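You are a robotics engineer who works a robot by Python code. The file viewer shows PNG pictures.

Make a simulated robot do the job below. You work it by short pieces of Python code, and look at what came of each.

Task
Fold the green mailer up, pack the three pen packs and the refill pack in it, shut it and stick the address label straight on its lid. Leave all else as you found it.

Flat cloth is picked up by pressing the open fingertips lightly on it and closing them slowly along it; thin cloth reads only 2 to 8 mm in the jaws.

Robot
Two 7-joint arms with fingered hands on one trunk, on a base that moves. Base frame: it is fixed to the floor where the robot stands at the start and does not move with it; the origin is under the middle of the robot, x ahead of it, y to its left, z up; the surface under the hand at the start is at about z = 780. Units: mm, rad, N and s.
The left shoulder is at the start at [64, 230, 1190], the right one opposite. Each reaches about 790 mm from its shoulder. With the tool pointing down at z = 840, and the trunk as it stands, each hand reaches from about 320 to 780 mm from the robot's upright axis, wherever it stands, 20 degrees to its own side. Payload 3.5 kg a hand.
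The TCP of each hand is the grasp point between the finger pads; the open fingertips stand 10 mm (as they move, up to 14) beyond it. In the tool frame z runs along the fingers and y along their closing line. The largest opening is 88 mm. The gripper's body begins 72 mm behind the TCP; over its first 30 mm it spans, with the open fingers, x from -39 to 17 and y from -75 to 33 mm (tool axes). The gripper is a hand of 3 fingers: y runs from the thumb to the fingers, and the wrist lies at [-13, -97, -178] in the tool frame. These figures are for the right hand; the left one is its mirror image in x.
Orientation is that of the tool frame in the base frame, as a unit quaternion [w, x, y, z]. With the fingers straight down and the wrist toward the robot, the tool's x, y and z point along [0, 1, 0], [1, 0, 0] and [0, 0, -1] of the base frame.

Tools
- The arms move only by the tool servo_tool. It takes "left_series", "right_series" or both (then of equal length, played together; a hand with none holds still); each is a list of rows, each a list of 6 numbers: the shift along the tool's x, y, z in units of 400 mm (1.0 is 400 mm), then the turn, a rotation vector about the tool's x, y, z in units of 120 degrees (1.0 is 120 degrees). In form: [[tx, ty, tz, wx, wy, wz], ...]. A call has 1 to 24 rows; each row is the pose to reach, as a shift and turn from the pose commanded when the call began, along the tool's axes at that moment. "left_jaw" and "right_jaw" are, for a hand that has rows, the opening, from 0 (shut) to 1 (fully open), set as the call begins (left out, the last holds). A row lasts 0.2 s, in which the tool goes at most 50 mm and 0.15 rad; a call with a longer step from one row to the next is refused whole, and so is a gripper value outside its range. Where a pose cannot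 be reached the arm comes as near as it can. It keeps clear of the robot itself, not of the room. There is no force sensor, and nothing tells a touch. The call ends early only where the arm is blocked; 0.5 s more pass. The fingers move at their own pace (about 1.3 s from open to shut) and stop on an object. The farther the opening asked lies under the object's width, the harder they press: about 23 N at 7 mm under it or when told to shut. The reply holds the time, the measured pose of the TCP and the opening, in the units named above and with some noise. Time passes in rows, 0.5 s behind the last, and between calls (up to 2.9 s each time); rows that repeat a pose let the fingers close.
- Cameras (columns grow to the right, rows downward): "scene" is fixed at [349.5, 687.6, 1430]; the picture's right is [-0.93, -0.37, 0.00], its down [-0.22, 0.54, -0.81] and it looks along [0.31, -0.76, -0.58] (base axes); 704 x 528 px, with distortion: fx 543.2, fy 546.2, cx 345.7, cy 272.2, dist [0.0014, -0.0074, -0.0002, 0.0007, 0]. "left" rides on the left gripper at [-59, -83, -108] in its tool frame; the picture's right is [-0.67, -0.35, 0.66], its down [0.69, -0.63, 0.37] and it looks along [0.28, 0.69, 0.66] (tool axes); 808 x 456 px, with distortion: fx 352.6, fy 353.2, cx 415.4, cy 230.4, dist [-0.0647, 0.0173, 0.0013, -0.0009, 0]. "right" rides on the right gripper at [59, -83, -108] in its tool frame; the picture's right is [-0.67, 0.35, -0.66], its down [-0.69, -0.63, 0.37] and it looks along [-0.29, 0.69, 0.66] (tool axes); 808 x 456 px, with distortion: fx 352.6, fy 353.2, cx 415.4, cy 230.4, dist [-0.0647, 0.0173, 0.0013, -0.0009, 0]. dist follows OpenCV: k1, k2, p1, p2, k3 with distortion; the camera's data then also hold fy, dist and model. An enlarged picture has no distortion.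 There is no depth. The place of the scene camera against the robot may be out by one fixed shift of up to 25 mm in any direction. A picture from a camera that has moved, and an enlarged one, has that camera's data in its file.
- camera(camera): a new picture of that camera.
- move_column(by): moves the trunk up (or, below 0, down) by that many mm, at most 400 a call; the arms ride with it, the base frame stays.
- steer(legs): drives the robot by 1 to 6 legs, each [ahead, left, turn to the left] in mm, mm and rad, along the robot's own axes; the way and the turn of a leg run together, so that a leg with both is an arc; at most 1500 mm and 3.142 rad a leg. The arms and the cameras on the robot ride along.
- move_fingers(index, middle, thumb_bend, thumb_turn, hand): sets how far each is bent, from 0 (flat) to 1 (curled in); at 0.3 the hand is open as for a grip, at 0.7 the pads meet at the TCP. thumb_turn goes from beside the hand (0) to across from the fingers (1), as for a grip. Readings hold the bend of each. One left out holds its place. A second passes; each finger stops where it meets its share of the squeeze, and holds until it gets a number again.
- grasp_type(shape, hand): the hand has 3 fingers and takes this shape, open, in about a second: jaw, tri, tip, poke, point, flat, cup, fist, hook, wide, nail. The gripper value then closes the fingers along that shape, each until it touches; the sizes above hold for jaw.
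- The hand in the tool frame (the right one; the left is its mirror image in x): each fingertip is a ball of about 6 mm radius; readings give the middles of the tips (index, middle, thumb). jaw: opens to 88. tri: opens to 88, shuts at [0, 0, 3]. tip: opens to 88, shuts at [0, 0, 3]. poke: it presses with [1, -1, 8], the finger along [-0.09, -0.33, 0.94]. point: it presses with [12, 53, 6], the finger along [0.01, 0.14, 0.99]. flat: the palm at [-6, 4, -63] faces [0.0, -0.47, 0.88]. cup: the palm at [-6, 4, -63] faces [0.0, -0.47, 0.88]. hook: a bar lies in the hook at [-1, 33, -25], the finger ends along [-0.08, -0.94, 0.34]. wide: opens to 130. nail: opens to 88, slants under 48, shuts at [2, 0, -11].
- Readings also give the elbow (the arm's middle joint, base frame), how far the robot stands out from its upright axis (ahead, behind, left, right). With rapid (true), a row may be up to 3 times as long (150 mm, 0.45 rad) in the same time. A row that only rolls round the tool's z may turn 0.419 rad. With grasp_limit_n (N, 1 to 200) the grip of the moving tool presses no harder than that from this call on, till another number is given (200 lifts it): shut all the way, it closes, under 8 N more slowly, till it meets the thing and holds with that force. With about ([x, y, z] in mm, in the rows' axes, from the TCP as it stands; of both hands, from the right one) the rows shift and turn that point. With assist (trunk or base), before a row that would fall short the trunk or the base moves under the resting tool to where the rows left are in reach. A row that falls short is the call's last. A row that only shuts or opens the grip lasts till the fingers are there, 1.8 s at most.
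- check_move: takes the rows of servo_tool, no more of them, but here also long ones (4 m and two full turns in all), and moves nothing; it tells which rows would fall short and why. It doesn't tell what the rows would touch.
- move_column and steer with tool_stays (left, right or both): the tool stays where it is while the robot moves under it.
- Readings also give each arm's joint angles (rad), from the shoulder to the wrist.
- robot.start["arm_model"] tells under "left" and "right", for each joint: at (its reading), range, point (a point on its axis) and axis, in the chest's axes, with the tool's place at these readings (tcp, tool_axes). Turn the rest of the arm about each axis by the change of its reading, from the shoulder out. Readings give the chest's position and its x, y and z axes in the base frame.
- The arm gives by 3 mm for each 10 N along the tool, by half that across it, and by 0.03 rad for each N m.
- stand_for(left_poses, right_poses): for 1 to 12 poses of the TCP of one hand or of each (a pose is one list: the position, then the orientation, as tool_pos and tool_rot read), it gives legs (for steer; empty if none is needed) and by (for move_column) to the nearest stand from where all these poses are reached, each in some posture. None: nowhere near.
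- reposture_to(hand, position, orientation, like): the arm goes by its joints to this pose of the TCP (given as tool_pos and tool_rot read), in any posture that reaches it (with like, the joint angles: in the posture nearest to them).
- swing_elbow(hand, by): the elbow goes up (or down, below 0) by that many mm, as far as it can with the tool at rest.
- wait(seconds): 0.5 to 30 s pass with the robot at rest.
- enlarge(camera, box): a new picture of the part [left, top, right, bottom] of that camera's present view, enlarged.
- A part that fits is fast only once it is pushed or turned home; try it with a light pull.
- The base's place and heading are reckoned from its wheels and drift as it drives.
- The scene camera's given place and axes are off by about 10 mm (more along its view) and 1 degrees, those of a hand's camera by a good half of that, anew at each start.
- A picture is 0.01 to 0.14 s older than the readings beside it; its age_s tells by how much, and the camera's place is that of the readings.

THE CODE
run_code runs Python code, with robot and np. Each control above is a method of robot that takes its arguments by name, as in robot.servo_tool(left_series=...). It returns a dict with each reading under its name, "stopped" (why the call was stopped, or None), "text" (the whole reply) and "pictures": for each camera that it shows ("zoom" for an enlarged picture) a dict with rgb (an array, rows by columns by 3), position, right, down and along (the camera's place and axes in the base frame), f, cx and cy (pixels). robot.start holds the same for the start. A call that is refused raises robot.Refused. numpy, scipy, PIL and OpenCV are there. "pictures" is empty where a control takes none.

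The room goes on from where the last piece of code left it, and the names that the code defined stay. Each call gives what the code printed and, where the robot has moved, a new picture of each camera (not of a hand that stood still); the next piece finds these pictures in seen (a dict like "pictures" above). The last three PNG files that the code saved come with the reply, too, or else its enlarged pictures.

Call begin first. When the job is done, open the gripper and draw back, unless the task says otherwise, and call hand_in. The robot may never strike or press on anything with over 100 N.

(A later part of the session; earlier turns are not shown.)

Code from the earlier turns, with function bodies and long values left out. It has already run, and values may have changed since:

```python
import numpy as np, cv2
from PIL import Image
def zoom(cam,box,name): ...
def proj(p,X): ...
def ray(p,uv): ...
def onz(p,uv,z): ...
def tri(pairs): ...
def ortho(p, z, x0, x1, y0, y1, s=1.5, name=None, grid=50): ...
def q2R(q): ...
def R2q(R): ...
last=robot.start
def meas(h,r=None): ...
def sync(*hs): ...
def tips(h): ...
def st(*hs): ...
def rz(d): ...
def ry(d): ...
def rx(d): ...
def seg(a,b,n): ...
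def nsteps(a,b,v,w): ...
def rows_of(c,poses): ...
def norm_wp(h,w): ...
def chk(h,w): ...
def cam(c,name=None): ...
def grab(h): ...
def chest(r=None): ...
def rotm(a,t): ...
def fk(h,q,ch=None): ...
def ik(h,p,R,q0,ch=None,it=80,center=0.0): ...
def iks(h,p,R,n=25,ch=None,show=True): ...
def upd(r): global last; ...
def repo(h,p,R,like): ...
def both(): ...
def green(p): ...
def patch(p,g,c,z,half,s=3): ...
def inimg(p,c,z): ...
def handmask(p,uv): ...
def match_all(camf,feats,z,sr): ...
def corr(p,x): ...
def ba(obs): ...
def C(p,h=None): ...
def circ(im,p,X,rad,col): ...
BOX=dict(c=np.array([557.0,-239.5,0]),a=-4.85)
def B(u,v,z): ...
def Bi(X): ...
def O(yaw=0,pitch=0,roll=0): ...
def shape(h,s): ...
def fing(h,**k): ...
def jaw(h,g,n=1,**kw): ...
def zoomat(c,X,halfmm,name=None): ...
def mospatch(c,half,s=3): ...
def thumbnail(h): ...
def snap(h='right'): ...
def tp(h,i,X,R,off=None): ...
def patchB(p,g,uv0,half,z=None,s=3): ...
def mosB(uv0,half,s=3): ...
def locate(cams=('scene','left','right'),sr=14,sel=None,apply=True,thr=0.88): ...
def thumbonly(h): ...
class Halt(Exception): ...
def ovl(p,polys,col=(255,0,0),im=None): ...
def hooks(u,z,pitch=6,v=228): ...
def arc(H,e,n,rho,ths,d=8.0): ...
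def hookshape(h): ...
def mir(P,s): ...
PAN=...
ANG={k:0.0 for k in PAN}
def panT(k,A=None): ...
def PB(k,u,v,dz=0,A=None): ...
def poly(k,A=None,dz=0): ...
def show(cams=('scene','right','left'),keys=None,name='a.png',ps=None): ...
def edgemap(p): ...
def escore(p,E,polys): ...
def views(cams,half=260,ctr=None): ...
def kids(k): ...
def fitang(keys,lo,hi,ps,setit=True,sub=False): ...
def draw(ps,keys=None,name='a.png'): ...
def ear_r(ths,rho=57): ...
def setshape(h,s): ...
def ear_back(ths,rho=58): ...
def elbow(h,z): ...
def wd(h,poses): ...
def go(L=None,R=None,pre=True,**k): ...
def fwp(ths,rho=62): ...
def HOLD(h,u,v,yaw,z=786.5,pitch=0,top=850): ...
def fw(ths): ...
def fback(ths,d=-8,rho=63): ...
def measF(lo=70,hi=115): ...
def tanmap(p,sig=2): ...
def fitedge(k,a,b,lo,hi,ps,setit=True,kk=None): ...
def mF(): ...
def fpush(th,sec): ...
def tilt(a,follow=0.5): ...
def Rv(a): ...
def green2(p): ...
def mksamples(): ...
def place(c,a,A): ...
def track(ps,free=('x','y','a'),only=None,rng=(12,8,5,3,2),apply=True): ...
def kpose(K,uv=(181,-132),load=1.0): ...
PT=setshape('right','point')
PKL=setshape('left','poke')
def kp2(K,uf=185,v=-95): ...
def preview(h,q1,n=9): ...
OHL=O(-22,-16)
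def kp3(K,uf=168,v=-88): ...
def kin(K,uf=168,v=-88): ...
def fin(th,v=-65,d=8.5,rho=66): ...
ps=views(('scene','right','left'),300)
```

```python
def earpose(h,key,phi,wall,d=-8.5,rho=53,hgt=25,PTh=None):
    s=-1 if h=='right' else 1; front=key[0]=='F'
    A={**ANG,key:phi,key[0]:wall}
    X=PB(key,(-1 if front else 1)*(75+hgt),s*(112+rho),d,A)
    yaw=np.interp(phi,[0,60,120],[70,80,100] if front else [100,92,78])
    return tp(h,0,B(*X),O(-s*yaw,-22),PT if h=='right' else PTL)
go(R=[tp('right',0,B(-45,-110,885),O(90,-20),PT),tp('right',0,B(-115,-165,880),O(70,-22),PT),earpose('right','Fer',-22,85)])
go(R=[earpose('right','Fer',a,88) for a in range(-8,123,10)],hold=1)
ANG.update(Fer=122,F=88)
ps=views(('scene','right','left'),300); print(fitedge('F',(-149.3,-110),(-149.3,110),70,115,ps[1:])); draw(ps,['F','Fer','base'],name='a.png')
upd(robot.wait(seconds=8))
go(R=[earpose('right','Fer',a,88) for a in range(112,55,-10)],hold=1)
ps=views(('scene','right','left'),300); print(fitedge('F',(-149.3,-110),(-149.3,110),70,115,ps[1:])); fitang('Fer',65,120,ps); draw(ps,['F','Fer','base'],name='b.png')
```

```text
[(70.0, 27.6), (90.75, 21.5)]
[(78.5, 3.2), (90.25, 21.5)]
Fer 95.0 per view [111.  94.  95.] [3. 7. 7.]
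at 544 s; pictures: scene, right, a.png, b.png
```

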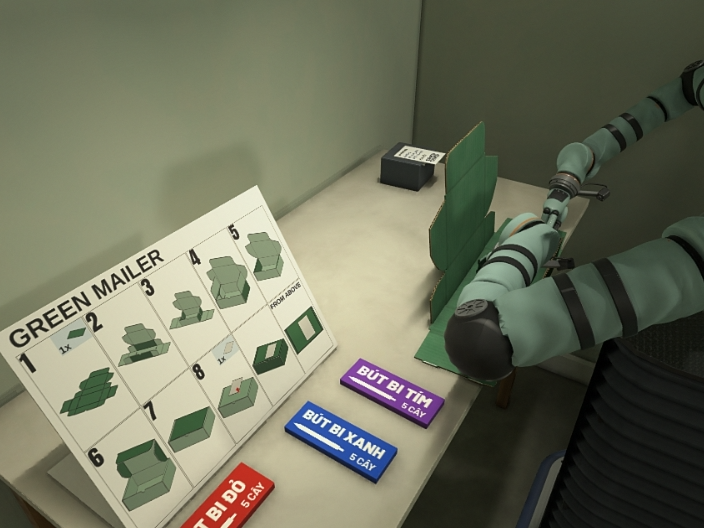

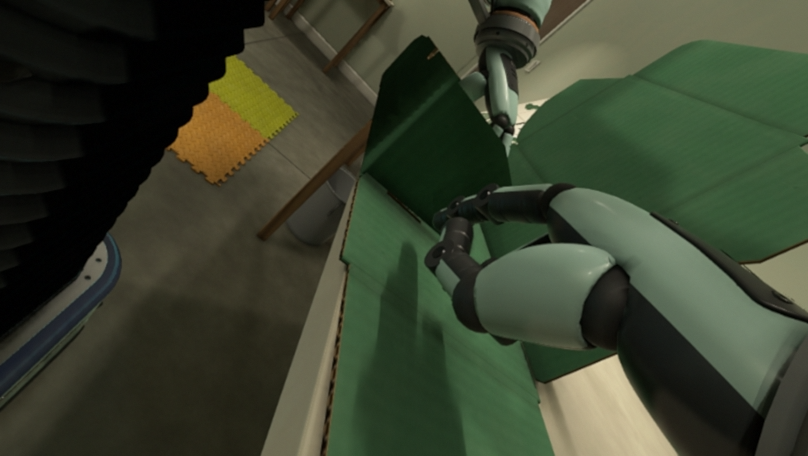

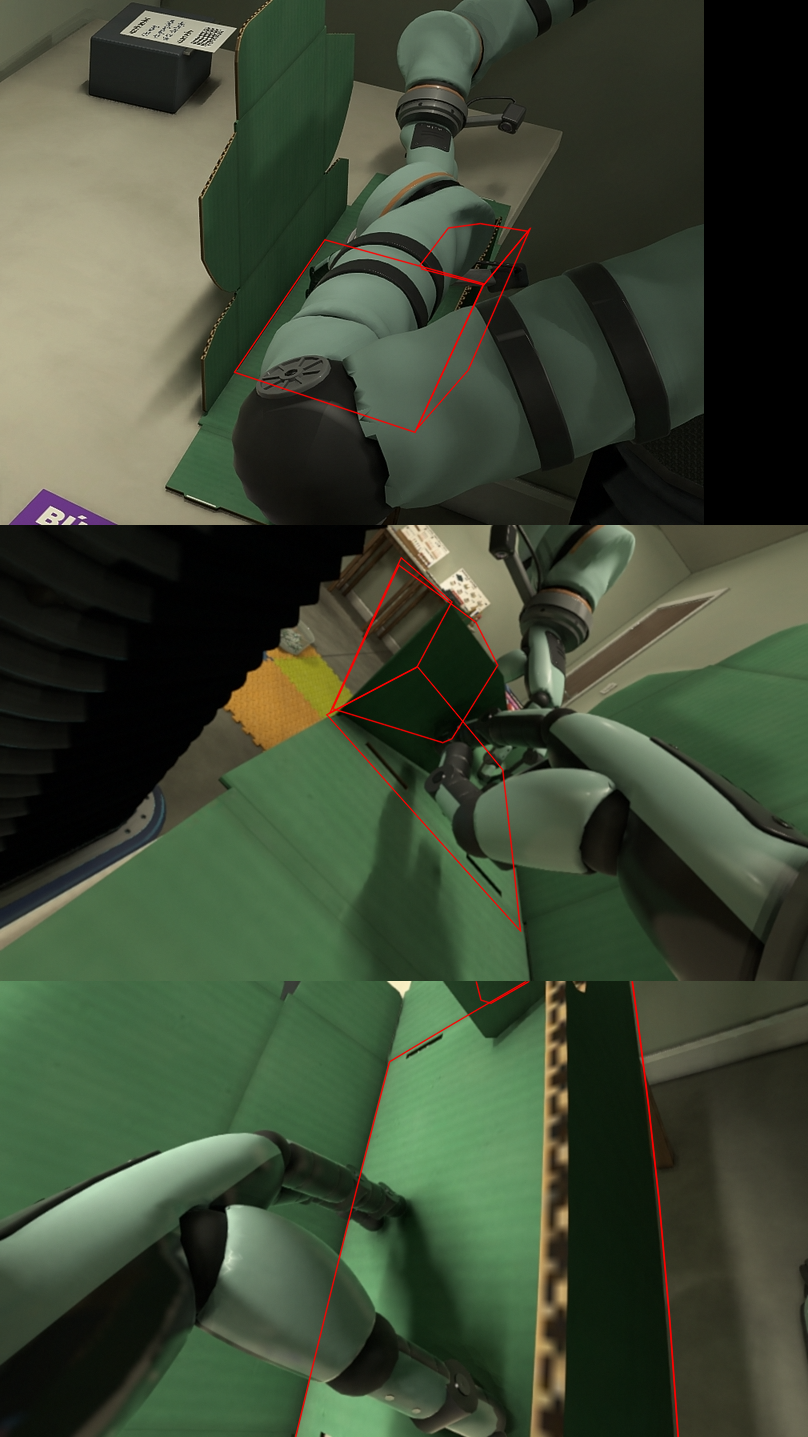

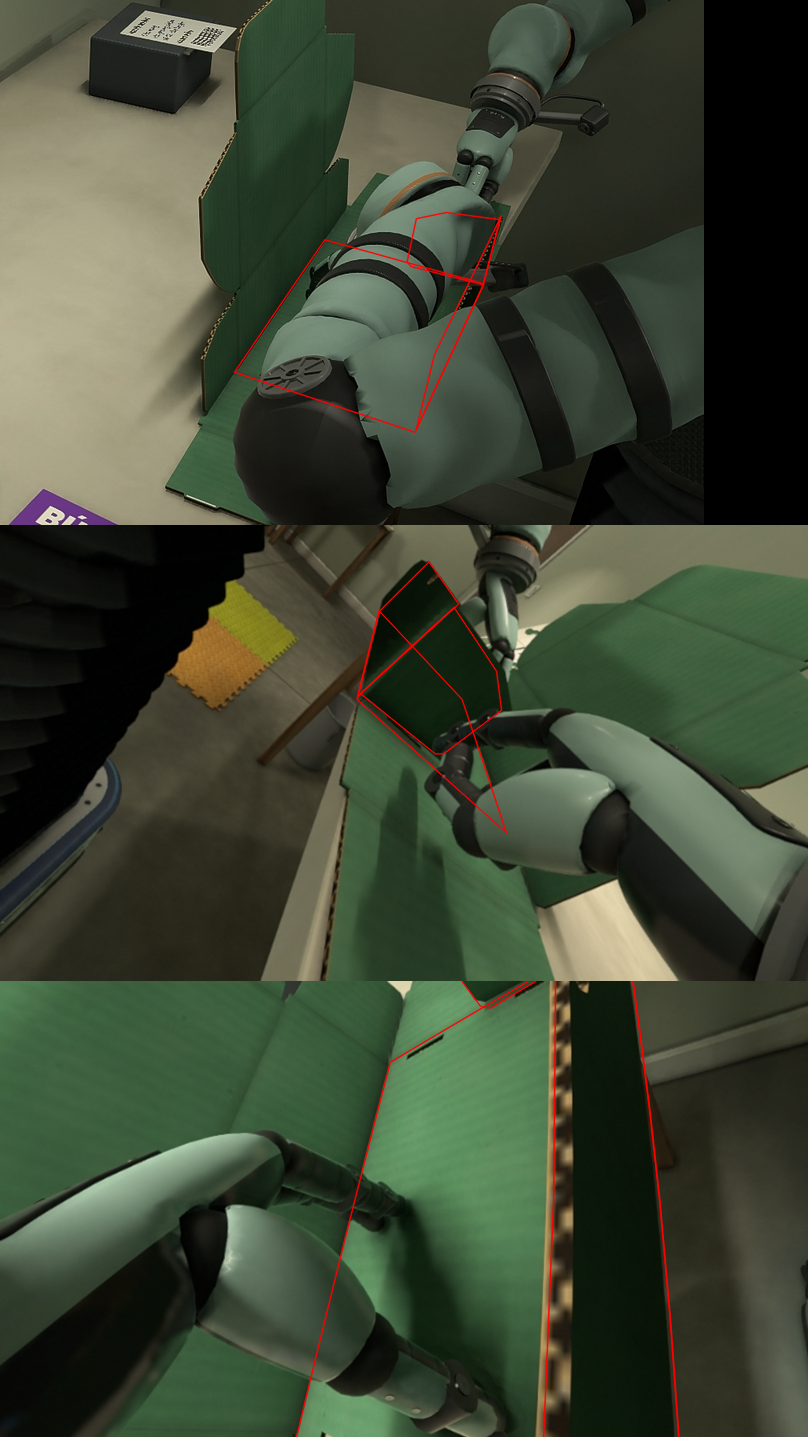

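```python
go(R=[tp('right',0,B(-20,-215,815),O(85,-22),PT),tp('right',0,B(98,-205,812),O(95,-22),PT),earpose('right','Ker',-14,82)])
go(R=[earpose('right','Ker',a,87) for a in range(0,121,10)],hold=1)
upd(robot.wait(seconds=8))
go(R=[earpose('right','Ker',a,87) for a in range(110,55,-10)],hold=1)
go(R=[tp('right',0,B(10,-200,880),O(80,-5),PT)])
ANG.update(Ker=92,K=88)
ps=views(('scene','right','left'),300); track(ps,('x','y','a','K')); fitang(['Ker','Fer'],65,120,ps); draw(ps,['K','Ker','F','Fer','base'],name='a.png')
```

```text
track {'x': (414.7, 0.5), 'y': (-218.0, 0.5), 'a': (-7.9, 0.1), 'K': (90.4, 0.2)} n [213, 248, 20] med 0.62
Ker 96.0 per view [98. 96. 91.] [ 4. 27. 12.]
Fer 94.0 per view [109.  94.  94.] [ 3. 10.  6.]
at 560 s; pictures: scene, right, a.png
```

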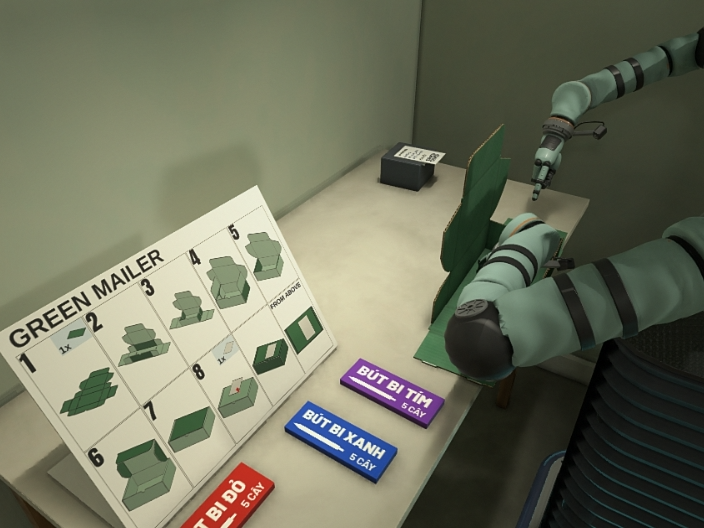

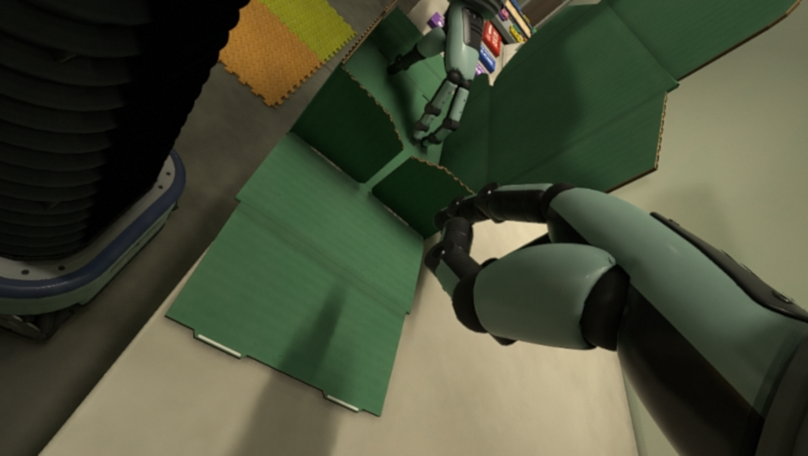

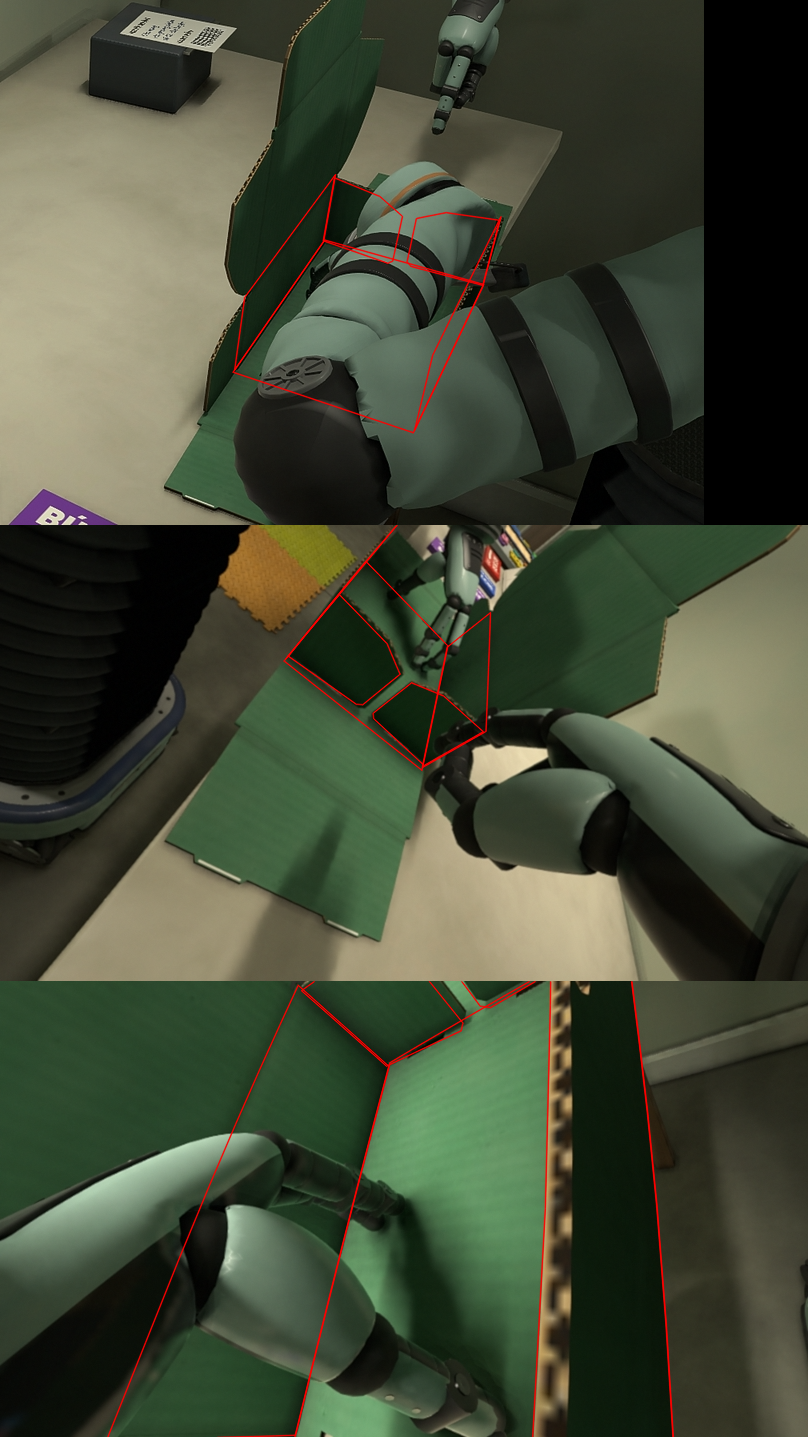

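```python
go(L=(B(5,45,890),None),v=20)
go(L=(B(-20,230,920),O(-65,-5)),R=(B(-10,-170,900),O(60,0)))
PTL=setshape('left','point'); shape('right','jaw'); upd(robot.wait(seconds=0.7)); print(PTL)
st()
print(chk('right',[(B(5,-30,880),O(55,0)),(B(5,-30,788),O(55,0))]).split('\n')[0])
pathF=[tp('left',0,B(-110,200,880),O(-70,-22),PTL),earpose('left','Fel',-22,90)]+[earpose('left','Fel',a,90) for a in range(-8,123,20)]
pathK=[tp('left',0,B(-20,215,815),O(-85,-22),PTL),tp('left',0,B(98,205,812),O(-95,-22),PTL)]+[earpose('left','Kel',a,90) for a in range(-14,123,20)]
print(chk('left',pathF+pathK).split('\n')[0],wd('left',pathF+pathK))
```

```text
[-10.8  48.5   2.3]
left pos [427.2  14.3 917.5] err [ 0.6  1.7 -2.5] rerr [-0.2  0.1  0.3] gap 0.0 bend [0.29, 1.0, 0.98, 0.87] 
   q [0.995, 1.77, -1.026, 2.438, 1.866, -0.604, -0.087] elbow [265.4, 359.3, 1177.9]
right pos [ 379.2 -384.7  900.8] err [-2.2  0.3  0.8] rerr [-0.1 -0.2 -0.1] gap 83.0 bend [0.3, 0.3, 0.34, 0.97] 
   q [1.292, 1.59, -1.304, 2.386, -1.883, 0.733, 3.018] elbow [144.9, -671.9, 1164.5]
every row is in reach
every row is in reach [234, 268, 276, 294, 313, 331, 351, 371, 387, 378, 502, 507, 490, 465, 441, 418, 395, 378]
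at 568 s; pictures: scene, right, left
```

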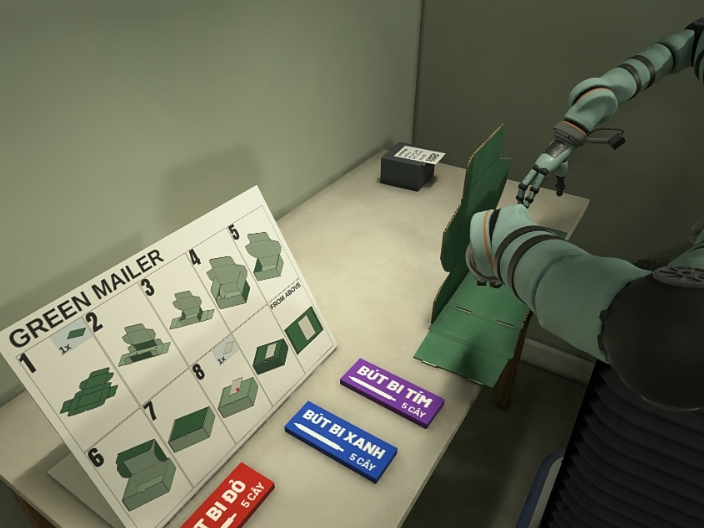

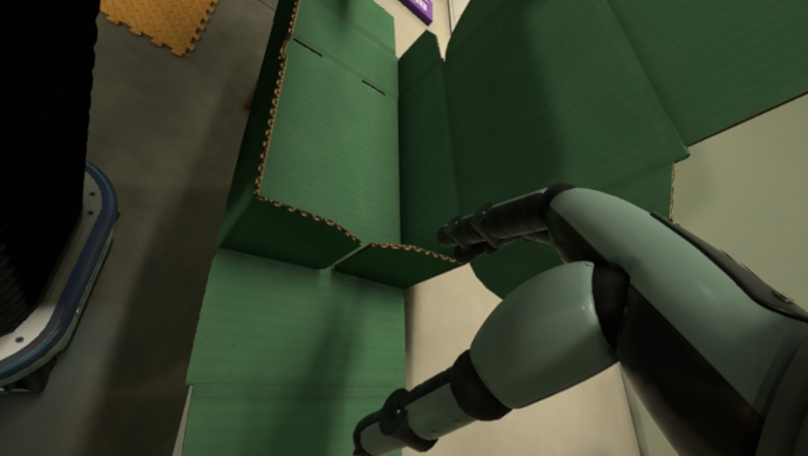

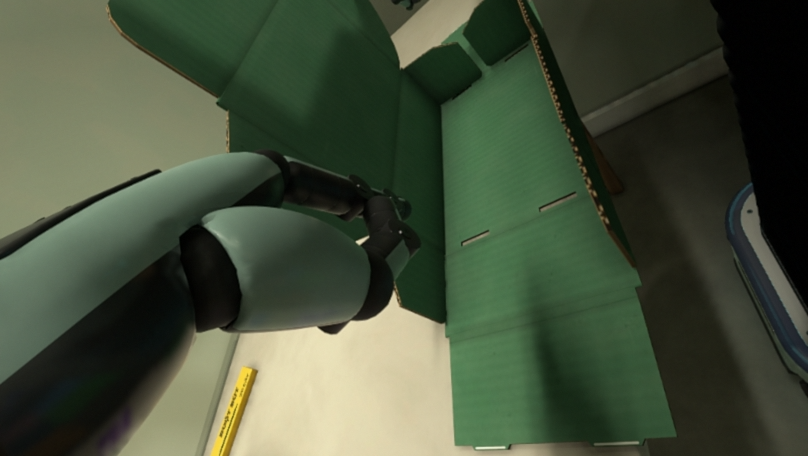

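```python
PTL=np.array(last['left_fingertips'][0]); print(PTL)
go(R=(B(3,-30,890),O(65,0)),rj=1.0)
HOLD('right',3,-30,65,z=788.5,top=860)
PTL=np.array(last['left_fingertips'][0]); print(PTL)
ps=views(('scene','right','left'),300); track(ps,('x','y','a','K')); print(fitedge('F',(-149.3,-110),(-149.3,110),80,105,ps[1:]))
go(L=[tp('left',0,B(-100,205,875),O(-80,-22),PTL),earpose('left','Fel',-18,90)])
go(L=[earpose('left','Fel',a,90) for a in range(0,121,10)],hold=1)
upd(robot.wait(seconds=8))
go(L=[earpose('left','Fel',a,90) for a in range(110,55,-10)],hold=1)
ANG.update(Fel=94)
ps=views(('scene','right','left'),300); track(ps,('x','y','a','K')); fitang(['Fel'],65,120,ps); draw(ps,['K','Kel','F','Fel','base'],name='a.png'); st()
```

```text
[-10.8  48.5   2.3]
[-10.8  48.5   2.3]
track {'x': (414.0, 0.5), 'y': (-217.9, 0.5), 'a': (-7.9, 0.1), 'K': (90.2, 0.2)} n [235, 46, 249] med 0.61
[(89.5, 28.3), (89.25, 35.1)]
track {'x': (414.3, 0.4), 'y': (-217.8, 0.7), 'a': (-7.8, 0.1), 'K': (90.4, 0.2)} n [326, 59, 161] med 0.72
Fel 98.0 per view [93. 98. 97.] [12. 18.  9.]
left pos [409.8 -22.5 789.9] err [-0.2  0.2 -0.1] rerr [-0.   0.1 -0.3] gap 80.8 bend [0.29, 1.0, 0.97, 0.87] 
   q [0.456, 1.33, -0.862, 2.105, 2.25, -0.529, -1.141] elbow [267.1, 352.1, 1036.1]
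right pos [ 415.4 -248.7  792.1] err [ 1.8 -0.6  3.6] rerr [ 0.3 -0.9 -0.2] gap 87.6 bend [0.3, 0.3, 0.33, 0.97] 
   q [0.763, 0.775, -0.902, 2.107, -2.613, 1.258, 2.883] elbow [209.9, -579.8, 940.1]
at 589 s; pictures: scene, right, left, a.png
```

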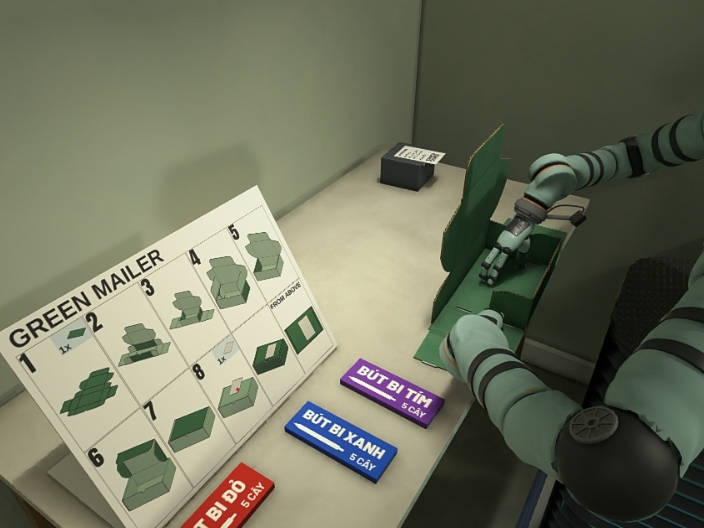

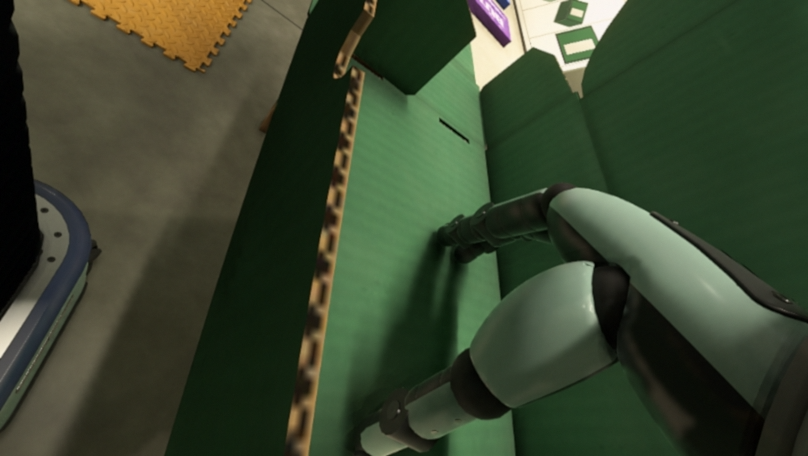

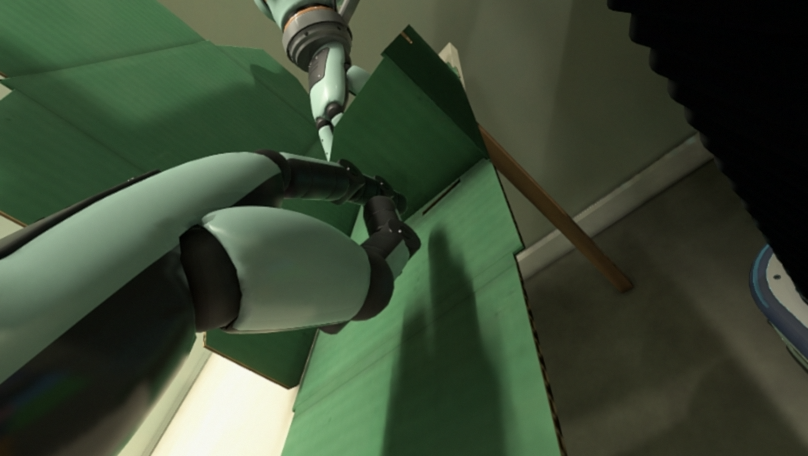

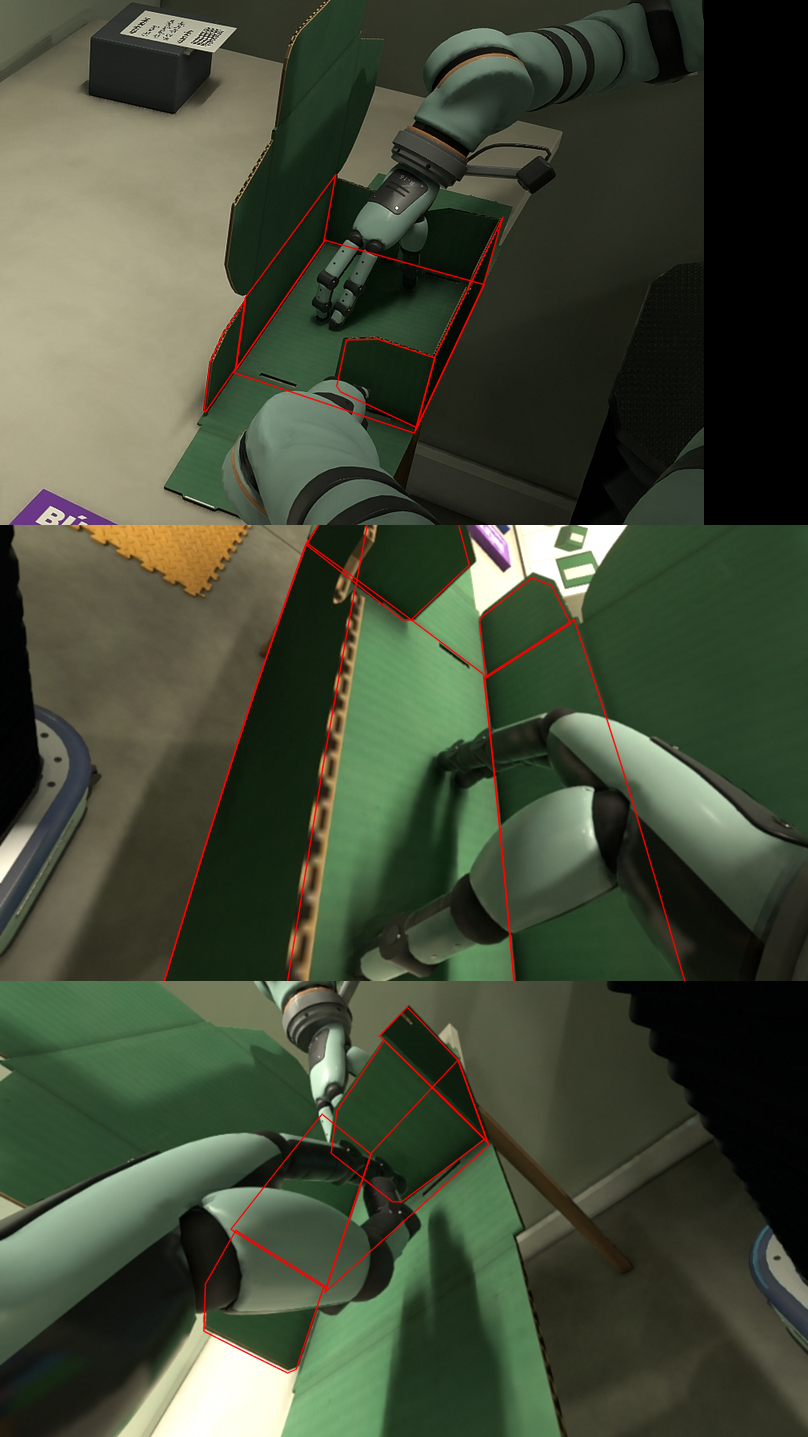

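```python
go(L=[tp('left',0,B(-20,215,815),O(-85,-22),PTL),tp('left',0,B(92,205,812),O(-95,-22),PTL),earpose('left','Kel',-12,90)])
go(L=[earpose('left','Kel',a,90) for a in list(range(0,111,10))+[117]],hold=1)
upd(robot.wait(seconds=8))
go(L=[earpose('left','Kel',a,90) for a in range(110,55,-10)],hold=1)
go(L=[tp('left',0,B(0,200,880),O(-80,-5),PTL)])
ANG.update(Kel=94)
ps=views(('scene','right','left'),300); track(ps,('x','y','a','K')); fitang(['Kel','Fel'],65,120,ps); draw(ps,['K','Kel','F','Fel','base','Sl','Ml','Il'],name='a.png'); st()
```

```text
track {'x': (414.1, 0.4), 'y': (-217.5, 0.5), 'a': (-7.8, 0.1), 'K': (89.0, 0.2)} n [229, 57, 246] med 0.63
Kel 89.0 per view [65. 89. 95.] [ 5. 18. 16.]
Fel 97.0 per view [108.  99.  96.] [ 9. 15. 25.]
left pos [452.1  30.4 881.8] err [1.6 1.1 3.7] rerr [-0.  -0.1 -0.2] gap 80.8 bend [0.29, 1.0, 0.97, 0.87] 
   q [0.602, 1.515, -0.623, 2.166, 2.18, -0.956, -0.545] elbow [278.8, 360.1, 1102.4]
right pos [ 415.4 -249.2  791.8] err [ 1.8 -1.1  3.3] rerr [ 0.6 -0.9 -0.3] gap 87.6 bend [0.3, 0.3, 0.3, 0.97] 
   q [0.764, 0.775, -0.901, 2.108, -2.613, 1.258, 2.885] elbow [211.5, -580.1, 941.8]
at 605 s; pictures: scene, left, a.png
```

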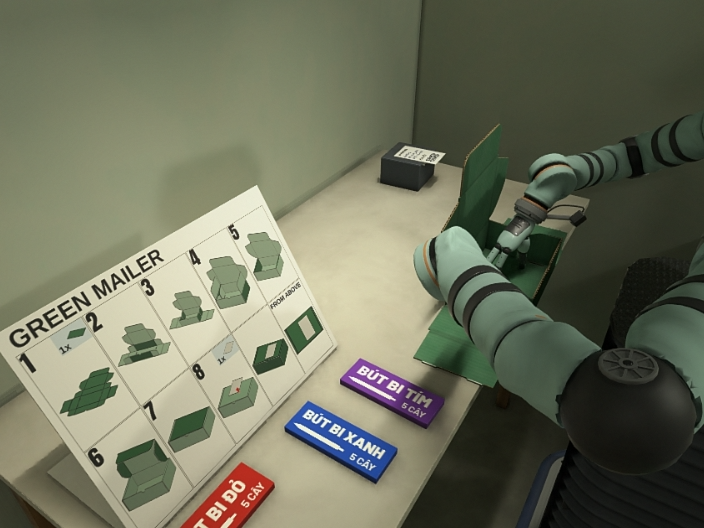

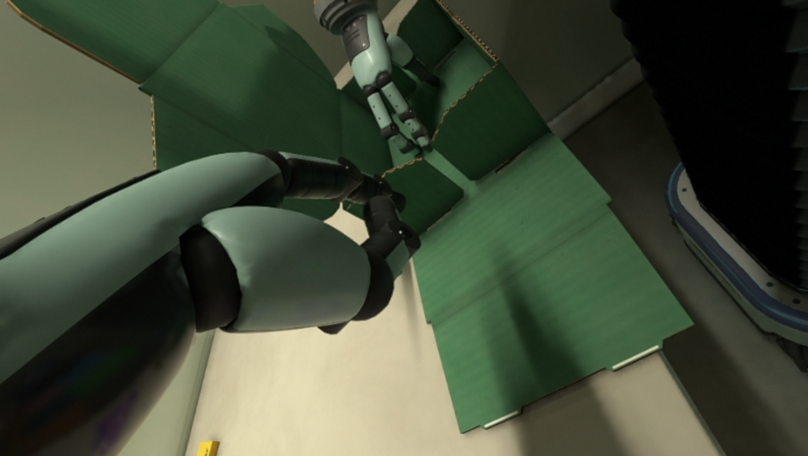

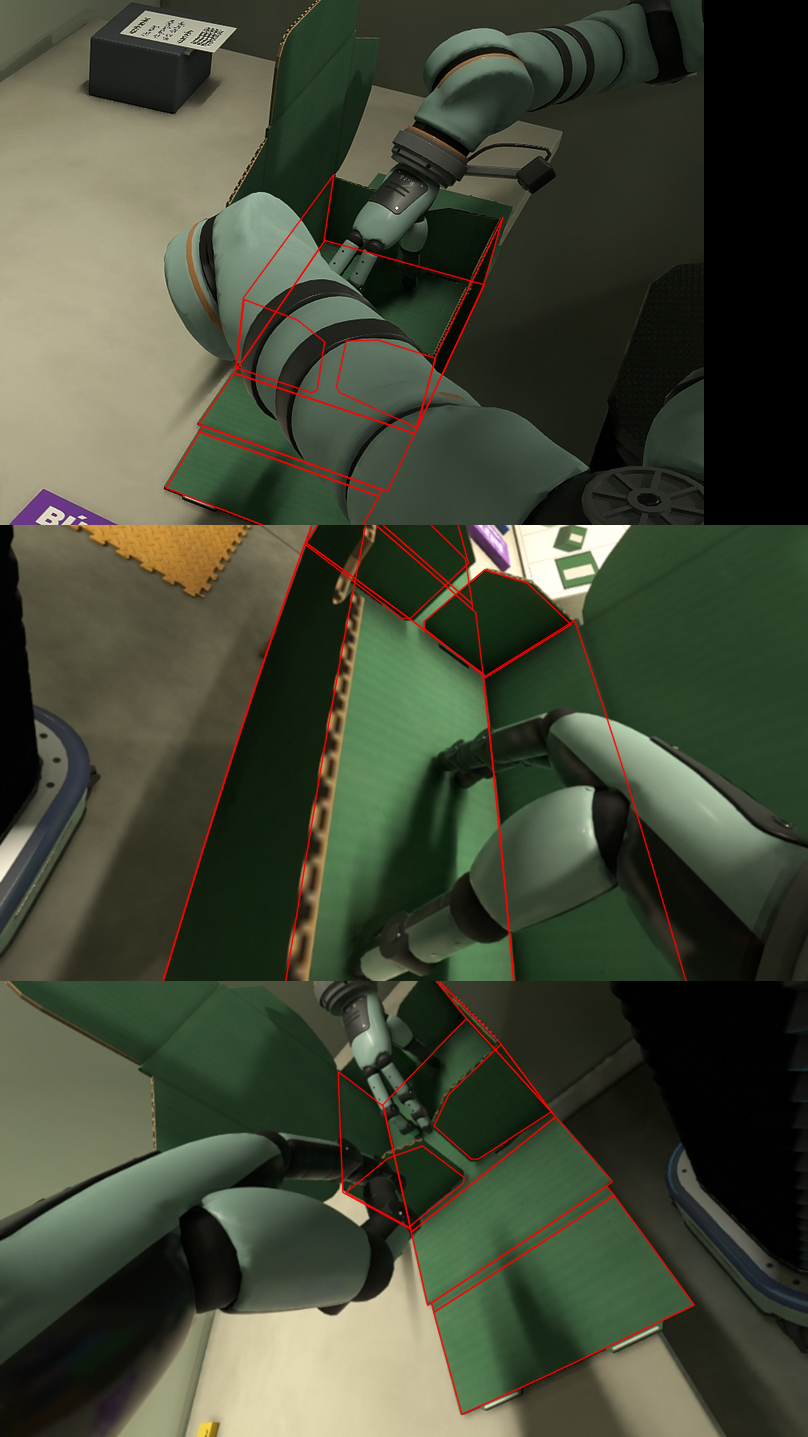

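```python
ANG.update(Kel=92,F=89.5,Wl=0)
TNL=hookshape('left'); print(last['left_fingertips'])
go(R=(B(3,-30,800),None),v=6); go(R=(B(3,-42,800),O(62,0)),v=10); go(R=(B(3,-42,787.5),None),v=4,hold=1)
ps=views(('scene','right','left'),300); track(ps,('x','y','a','K'))
def edge_u(v):
    p=Bi([356,-211,0]); d=rz(-10.4-BOX['a']).apply([0,1,0]); return p[0]+(v-p[1])*d[0]/d[1]
print('edge',edge_u(260),edge_u(290))
OSL=O(-90,-15)
go(L=[tp('left',2,B(-62,293,850),OSL,TNL),tp('left',2,B(-62,293,800),OSL,TNL)])
go(L=[tp('left',2,B(-61,293,768),OSL,TNL)],v=8,hold=1); print(Bi(tips('left')[2]))
z=zoomat('left',tips('left')[2],70,'a.png')
```

```text
[[-4.7, -6.9, -34.2], [7.0, -3.5, -40.4], [-0.5, -27.5, -10.9]]
track {'x': (414.0, 0.5), 'y': (-216.6, 0.6), 'a': (-7.7, 0.1), 'K': (89.1, 0.2)} n [227, 48, 230] med 0.82
edge -46.08510536185686 -44.692084171312764
[-60.516 295.413 769.606]
at 616 s; pictures: scene, right, left, a.png
```

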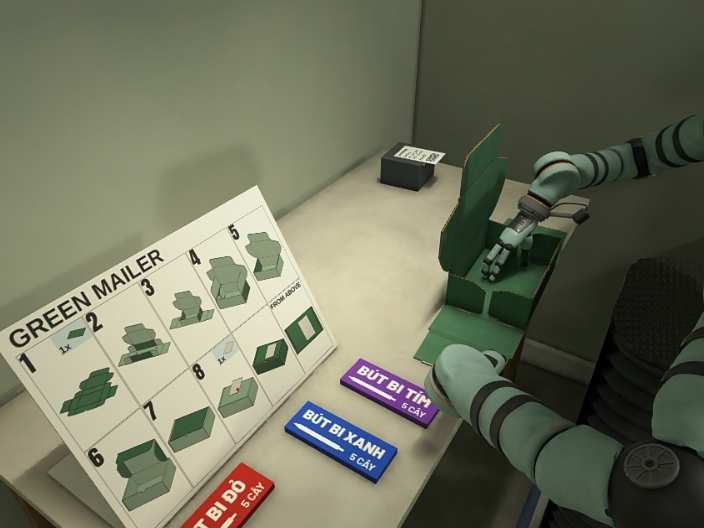

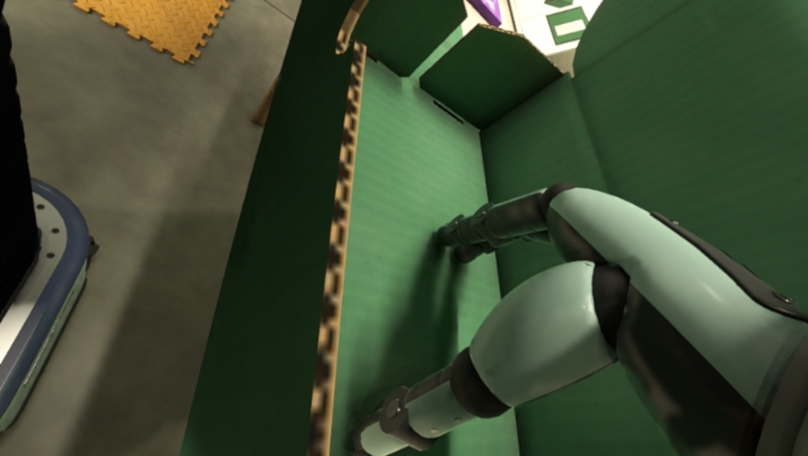

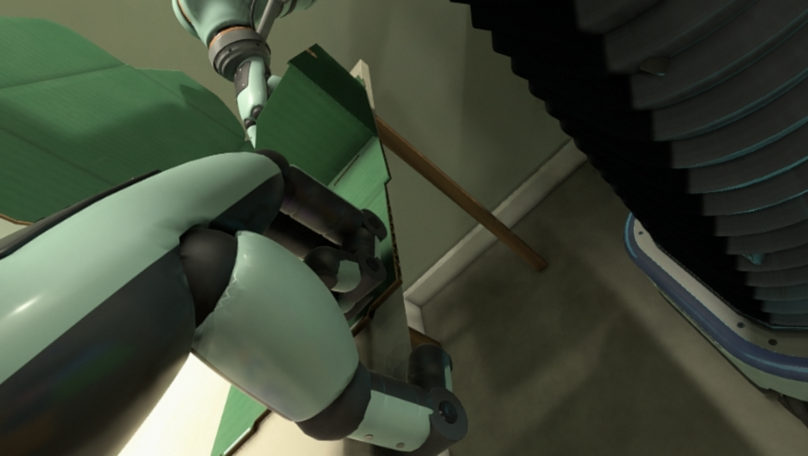

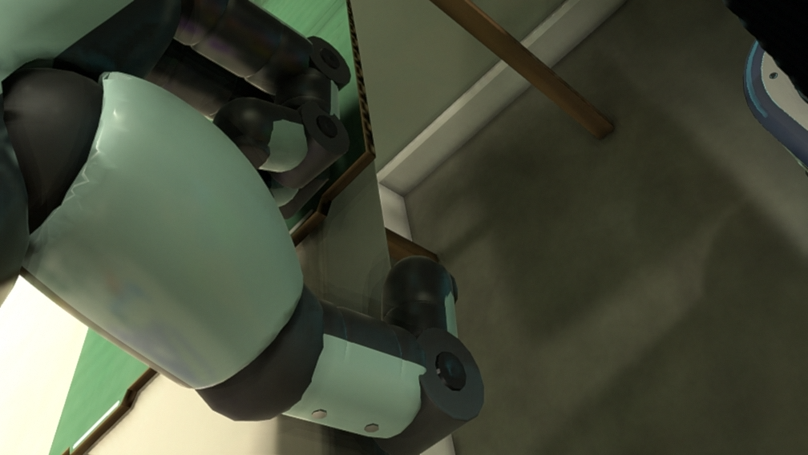

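```python
import inspect
st()
print(BOX, ANG)
```

```text
left pos [390.4  55.1 766.3] err [0.8 2.3 1.7] rerr [-0.2  0.  -0. ] gap 28.8 bend [1.0, 0.93, 0.38, 1.0] 
   q [0.192, 1.33, -0.571, 2.012, 2.328, -0.935, -1.21] elbow [226.0, 367.0, 1030.6]
right pos [ 412.3 -261.7  791.8] err [ 0.9 -2.2  4.3] rerr [ 0.4 -0.6  0.1] gap 87.5 bend [0.3, 0.3, 0.3, 0.97] 
   q [0.717, 0.794, -0.859, 2.131, -2.632, 1.278, 2.89] elbow [199.8, -583.8, 937.1]
{'c': array([ 414.042, -216.577,    0.   ]), 'a': np.float64(-7.741435131285887)} {'base': 0.0, 'F': 89.5, 'K': np.float64(89.074903133346), 'lid': np.float64(0.6467459148454578), 'T': 0.0, 'Fel': 97.0, 'Kel': 92, 'Wl': 0, 'Sl': 0.0, 'Ml': 0.0, 'Il': 0.0, 'Fer': 94.0, 'Ker': 96.0, 'Wr': 5, 'Sr': 0.0, 'Mr': 0.0, 'Ir': 0.0}
at 616 s; pictures: none, as the robot has not moved
```

```python
ps=views(['scene','left','right'],half=330)
draw(ps,name='a.png')
p=cam('scene'); Image.fromarray(p['rgb']).save('b.png')
print(Bi(tips('left')[2]), TNL, edge_u(260), edge_u(230), edge_u(200))
print(PAN['Il'],PAN['Sl'],PAN['Ml'])
```

```text
[-60.516 295.413 769.606] [ -0.5 -27.5 -10.9] -46.08510536185686 -47.478126552400965 -48.87114774294507
('Ml', (0, 199), (0, 1), [(-71, 199), (-68, 269), (68, 269), (71, 199)]) ('base', (0, 117), (0, 1), [(-75, 117), (-75, 191), (75, 191), (75, 117)]) ('Sl', (0, 191), (0, 1), [(-71, 191), (-71, 199), (71, 199), (71, 191)])
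at 616 s; pictures: a.png, b.png
```

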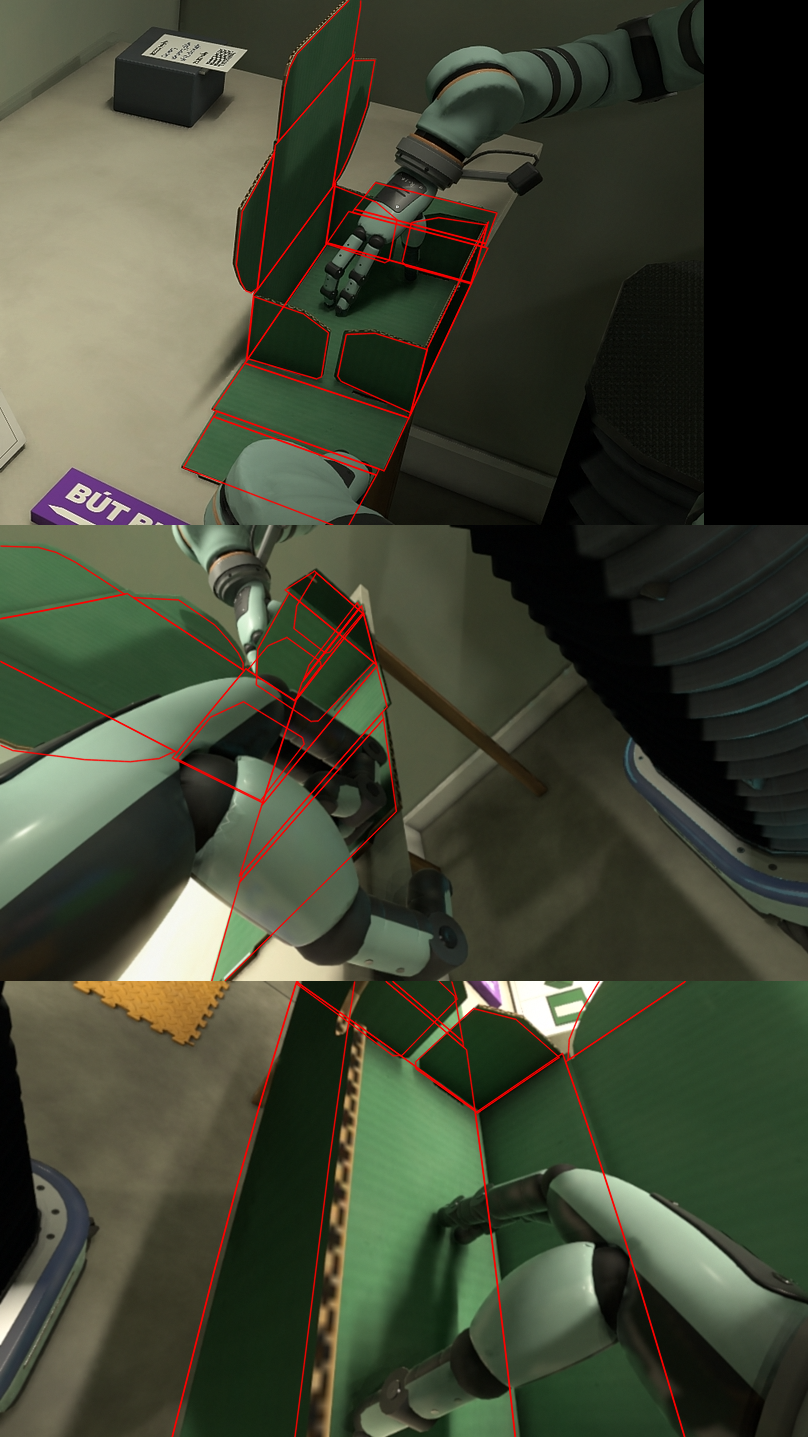

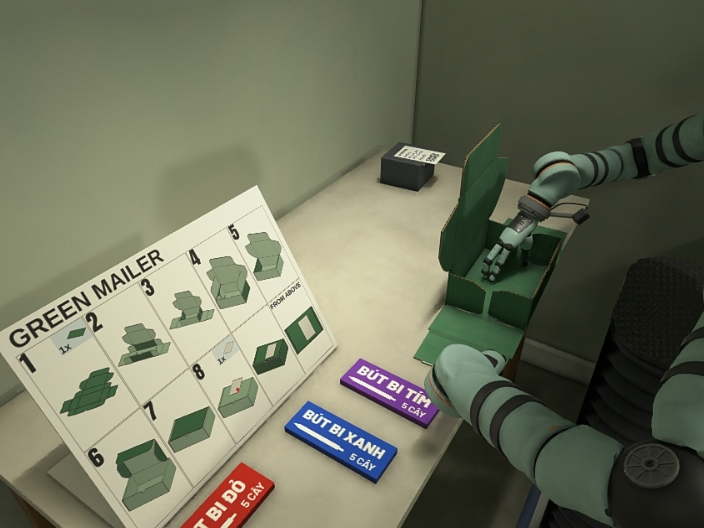

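```python
print([np.round(Bi(t),0) for t in tips('left')])
go(L=tp('left',2,B(-60,272,766),OSL,TNL),v=10)
go(L=tp('left',2,B(-60,256,766),OSL,TNL),v=6)
print([np.round(Bi(t),0) for t in tips('left')])
go(L=tp('left',2,B(-59,254,795),OSL,TNL),v=6)
st();print([np.round(Bi(t),0) for t in tips('left')])
ps=views(['scene','left'],half=200,ctr=B(0,200,800))
draw(ps,['Sl','Ml','Il'],name='a.png')
```

```text
[array([-65., 283., 811.]), array([-53., 280., 804.]), array([-61., 295., 770.])]
[array([-62., 246., 809.]), array([-50., 243., 802.]), array([-58., 259., 767.])]
left pos [385.1  15.4 792.5] err [-1.2  1.5  0.9] rerr [-0.2  0.  -0. ] gap 29.0 bend [1.0, 0.93, 0.38, 1.0] 
   q [0.305, 1.342, -0.642, 2.129, 2.206, -0.853, -1.026] elbow [248.2, 362.1, 1036.9]
right pos [ 412.6 -261.8  791.9] err [ 1.2 -2.3  4.4] rerr [ 0.4 -0.6  0.1] gap 88.0 bend [0.3, 0.3, 0.3, 0.97] 
   q [0.716, 0.794, -0.859, 2.129, -2.634, 1.276, 2.89] elbow [197.0, -581.3, 939.8]
[array([-65., 243., 837.]), array([-53., 240., 831.]), array([-61., 257., 795.])]
at 620 s; pictures: scene, left, a.png
```

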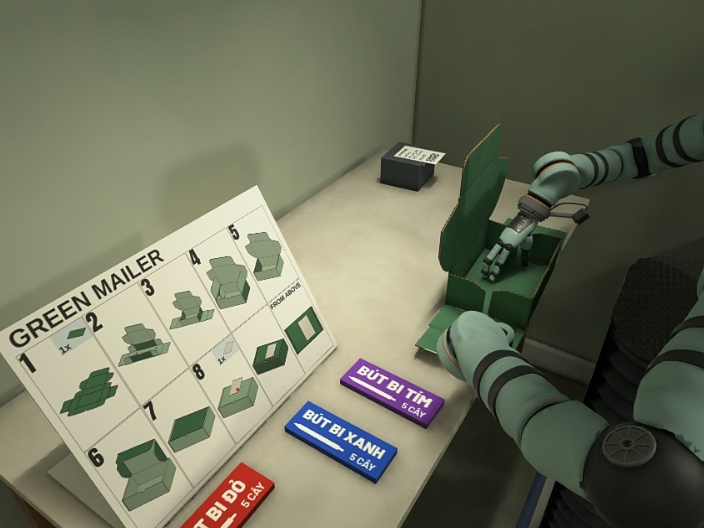

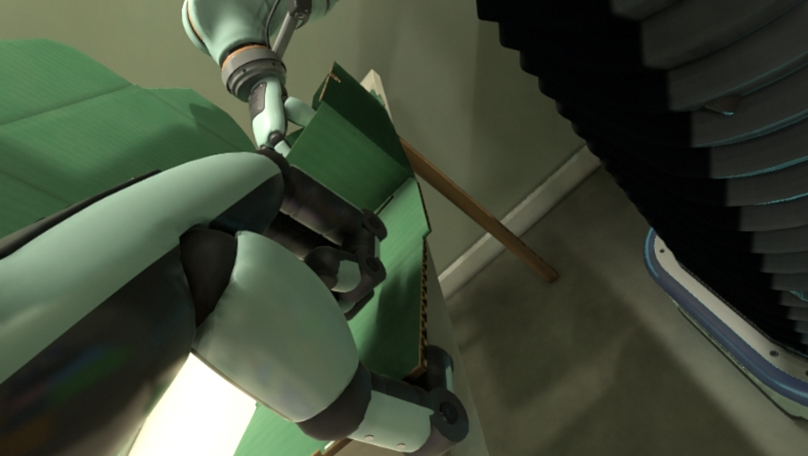

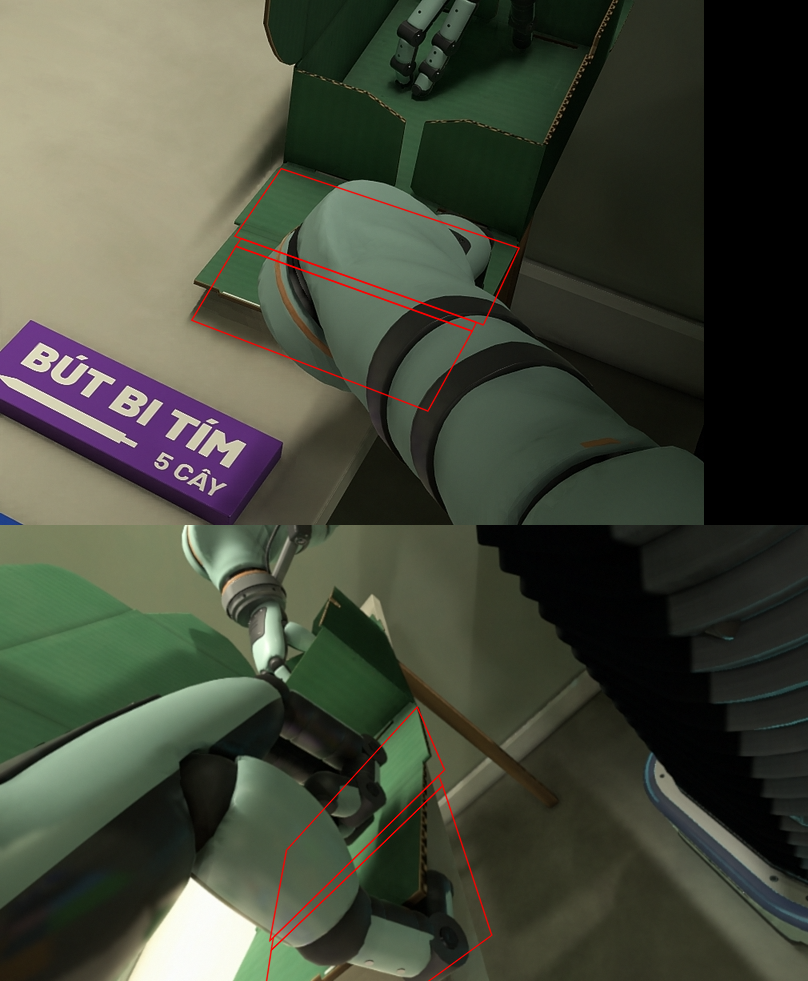

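```python
def AS(s,S,M=None,I=None):
    M=min(15,0.35*S) if M is None else M; I=M if I is None else I
    return {**ANG,'S'+s:S,'M'+s:M,'I'+s:I}
W=[]
for S,u in ((10,-50),(14,-30),(18,-10),(24,0),(30,0),(37,0),(44,0),(50,0)):
    X=PB('Il',u,255,-8,AS('l',S)); print(S,X.round(0)); W.append(tp('left',2,B(*X),OSL,TNL))
go(L=W,v=7)
st();print([np.round(Bi(t),0) for t in tips('left')])
ANG.update(AS('l',50))
ps=views(['scene','left','right'],half=200,ctr=B(0,200,840))
draw(ps,['Sl','Ml','Il','base','F'],name='a.png')
```

```text
10 [-50. 254. 804.]
14 [-30. 251. 817.]
18 [-10. 247. 829.]
24 [  0. 239. 846.]
30 [  0. 229. 862.]
37 [  0. 214. 878.]
44 [  0. 197. 891.]
50 [  0. 186. 899.]
left pos [435.5 -59.8 894.8] err [-0.1  2.1 -0.5] rerr [-0.2 -0.1  0. ] gap 29.2 bend [1.0, 0.93, 0.38, 1.0] 
   q [0.754, 1.272, -0.714, 2.155, 2.173, -0.972, -0.548] elbow [321.1, 324.1, 1054.5]
right pos [ 413.7 -261.8  793.3] err [ 2.3 -2.3  5.8] rerr [ 0.4 -0.9 -0.3] gap 88.0 bend [0.3, 0.3, 0.3, 0.97] 
   q [0.714, 0.794, -0.857, 2.133, -2.644, 1.278, 2.899] elbow [197.6, -583.7, 937.8]
[array([ -5., 176., 939.]), array([  7., 172., 933.]), array([ -0., 189., 898.])]
at 626 s; pictures: scene, left, a.png
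```

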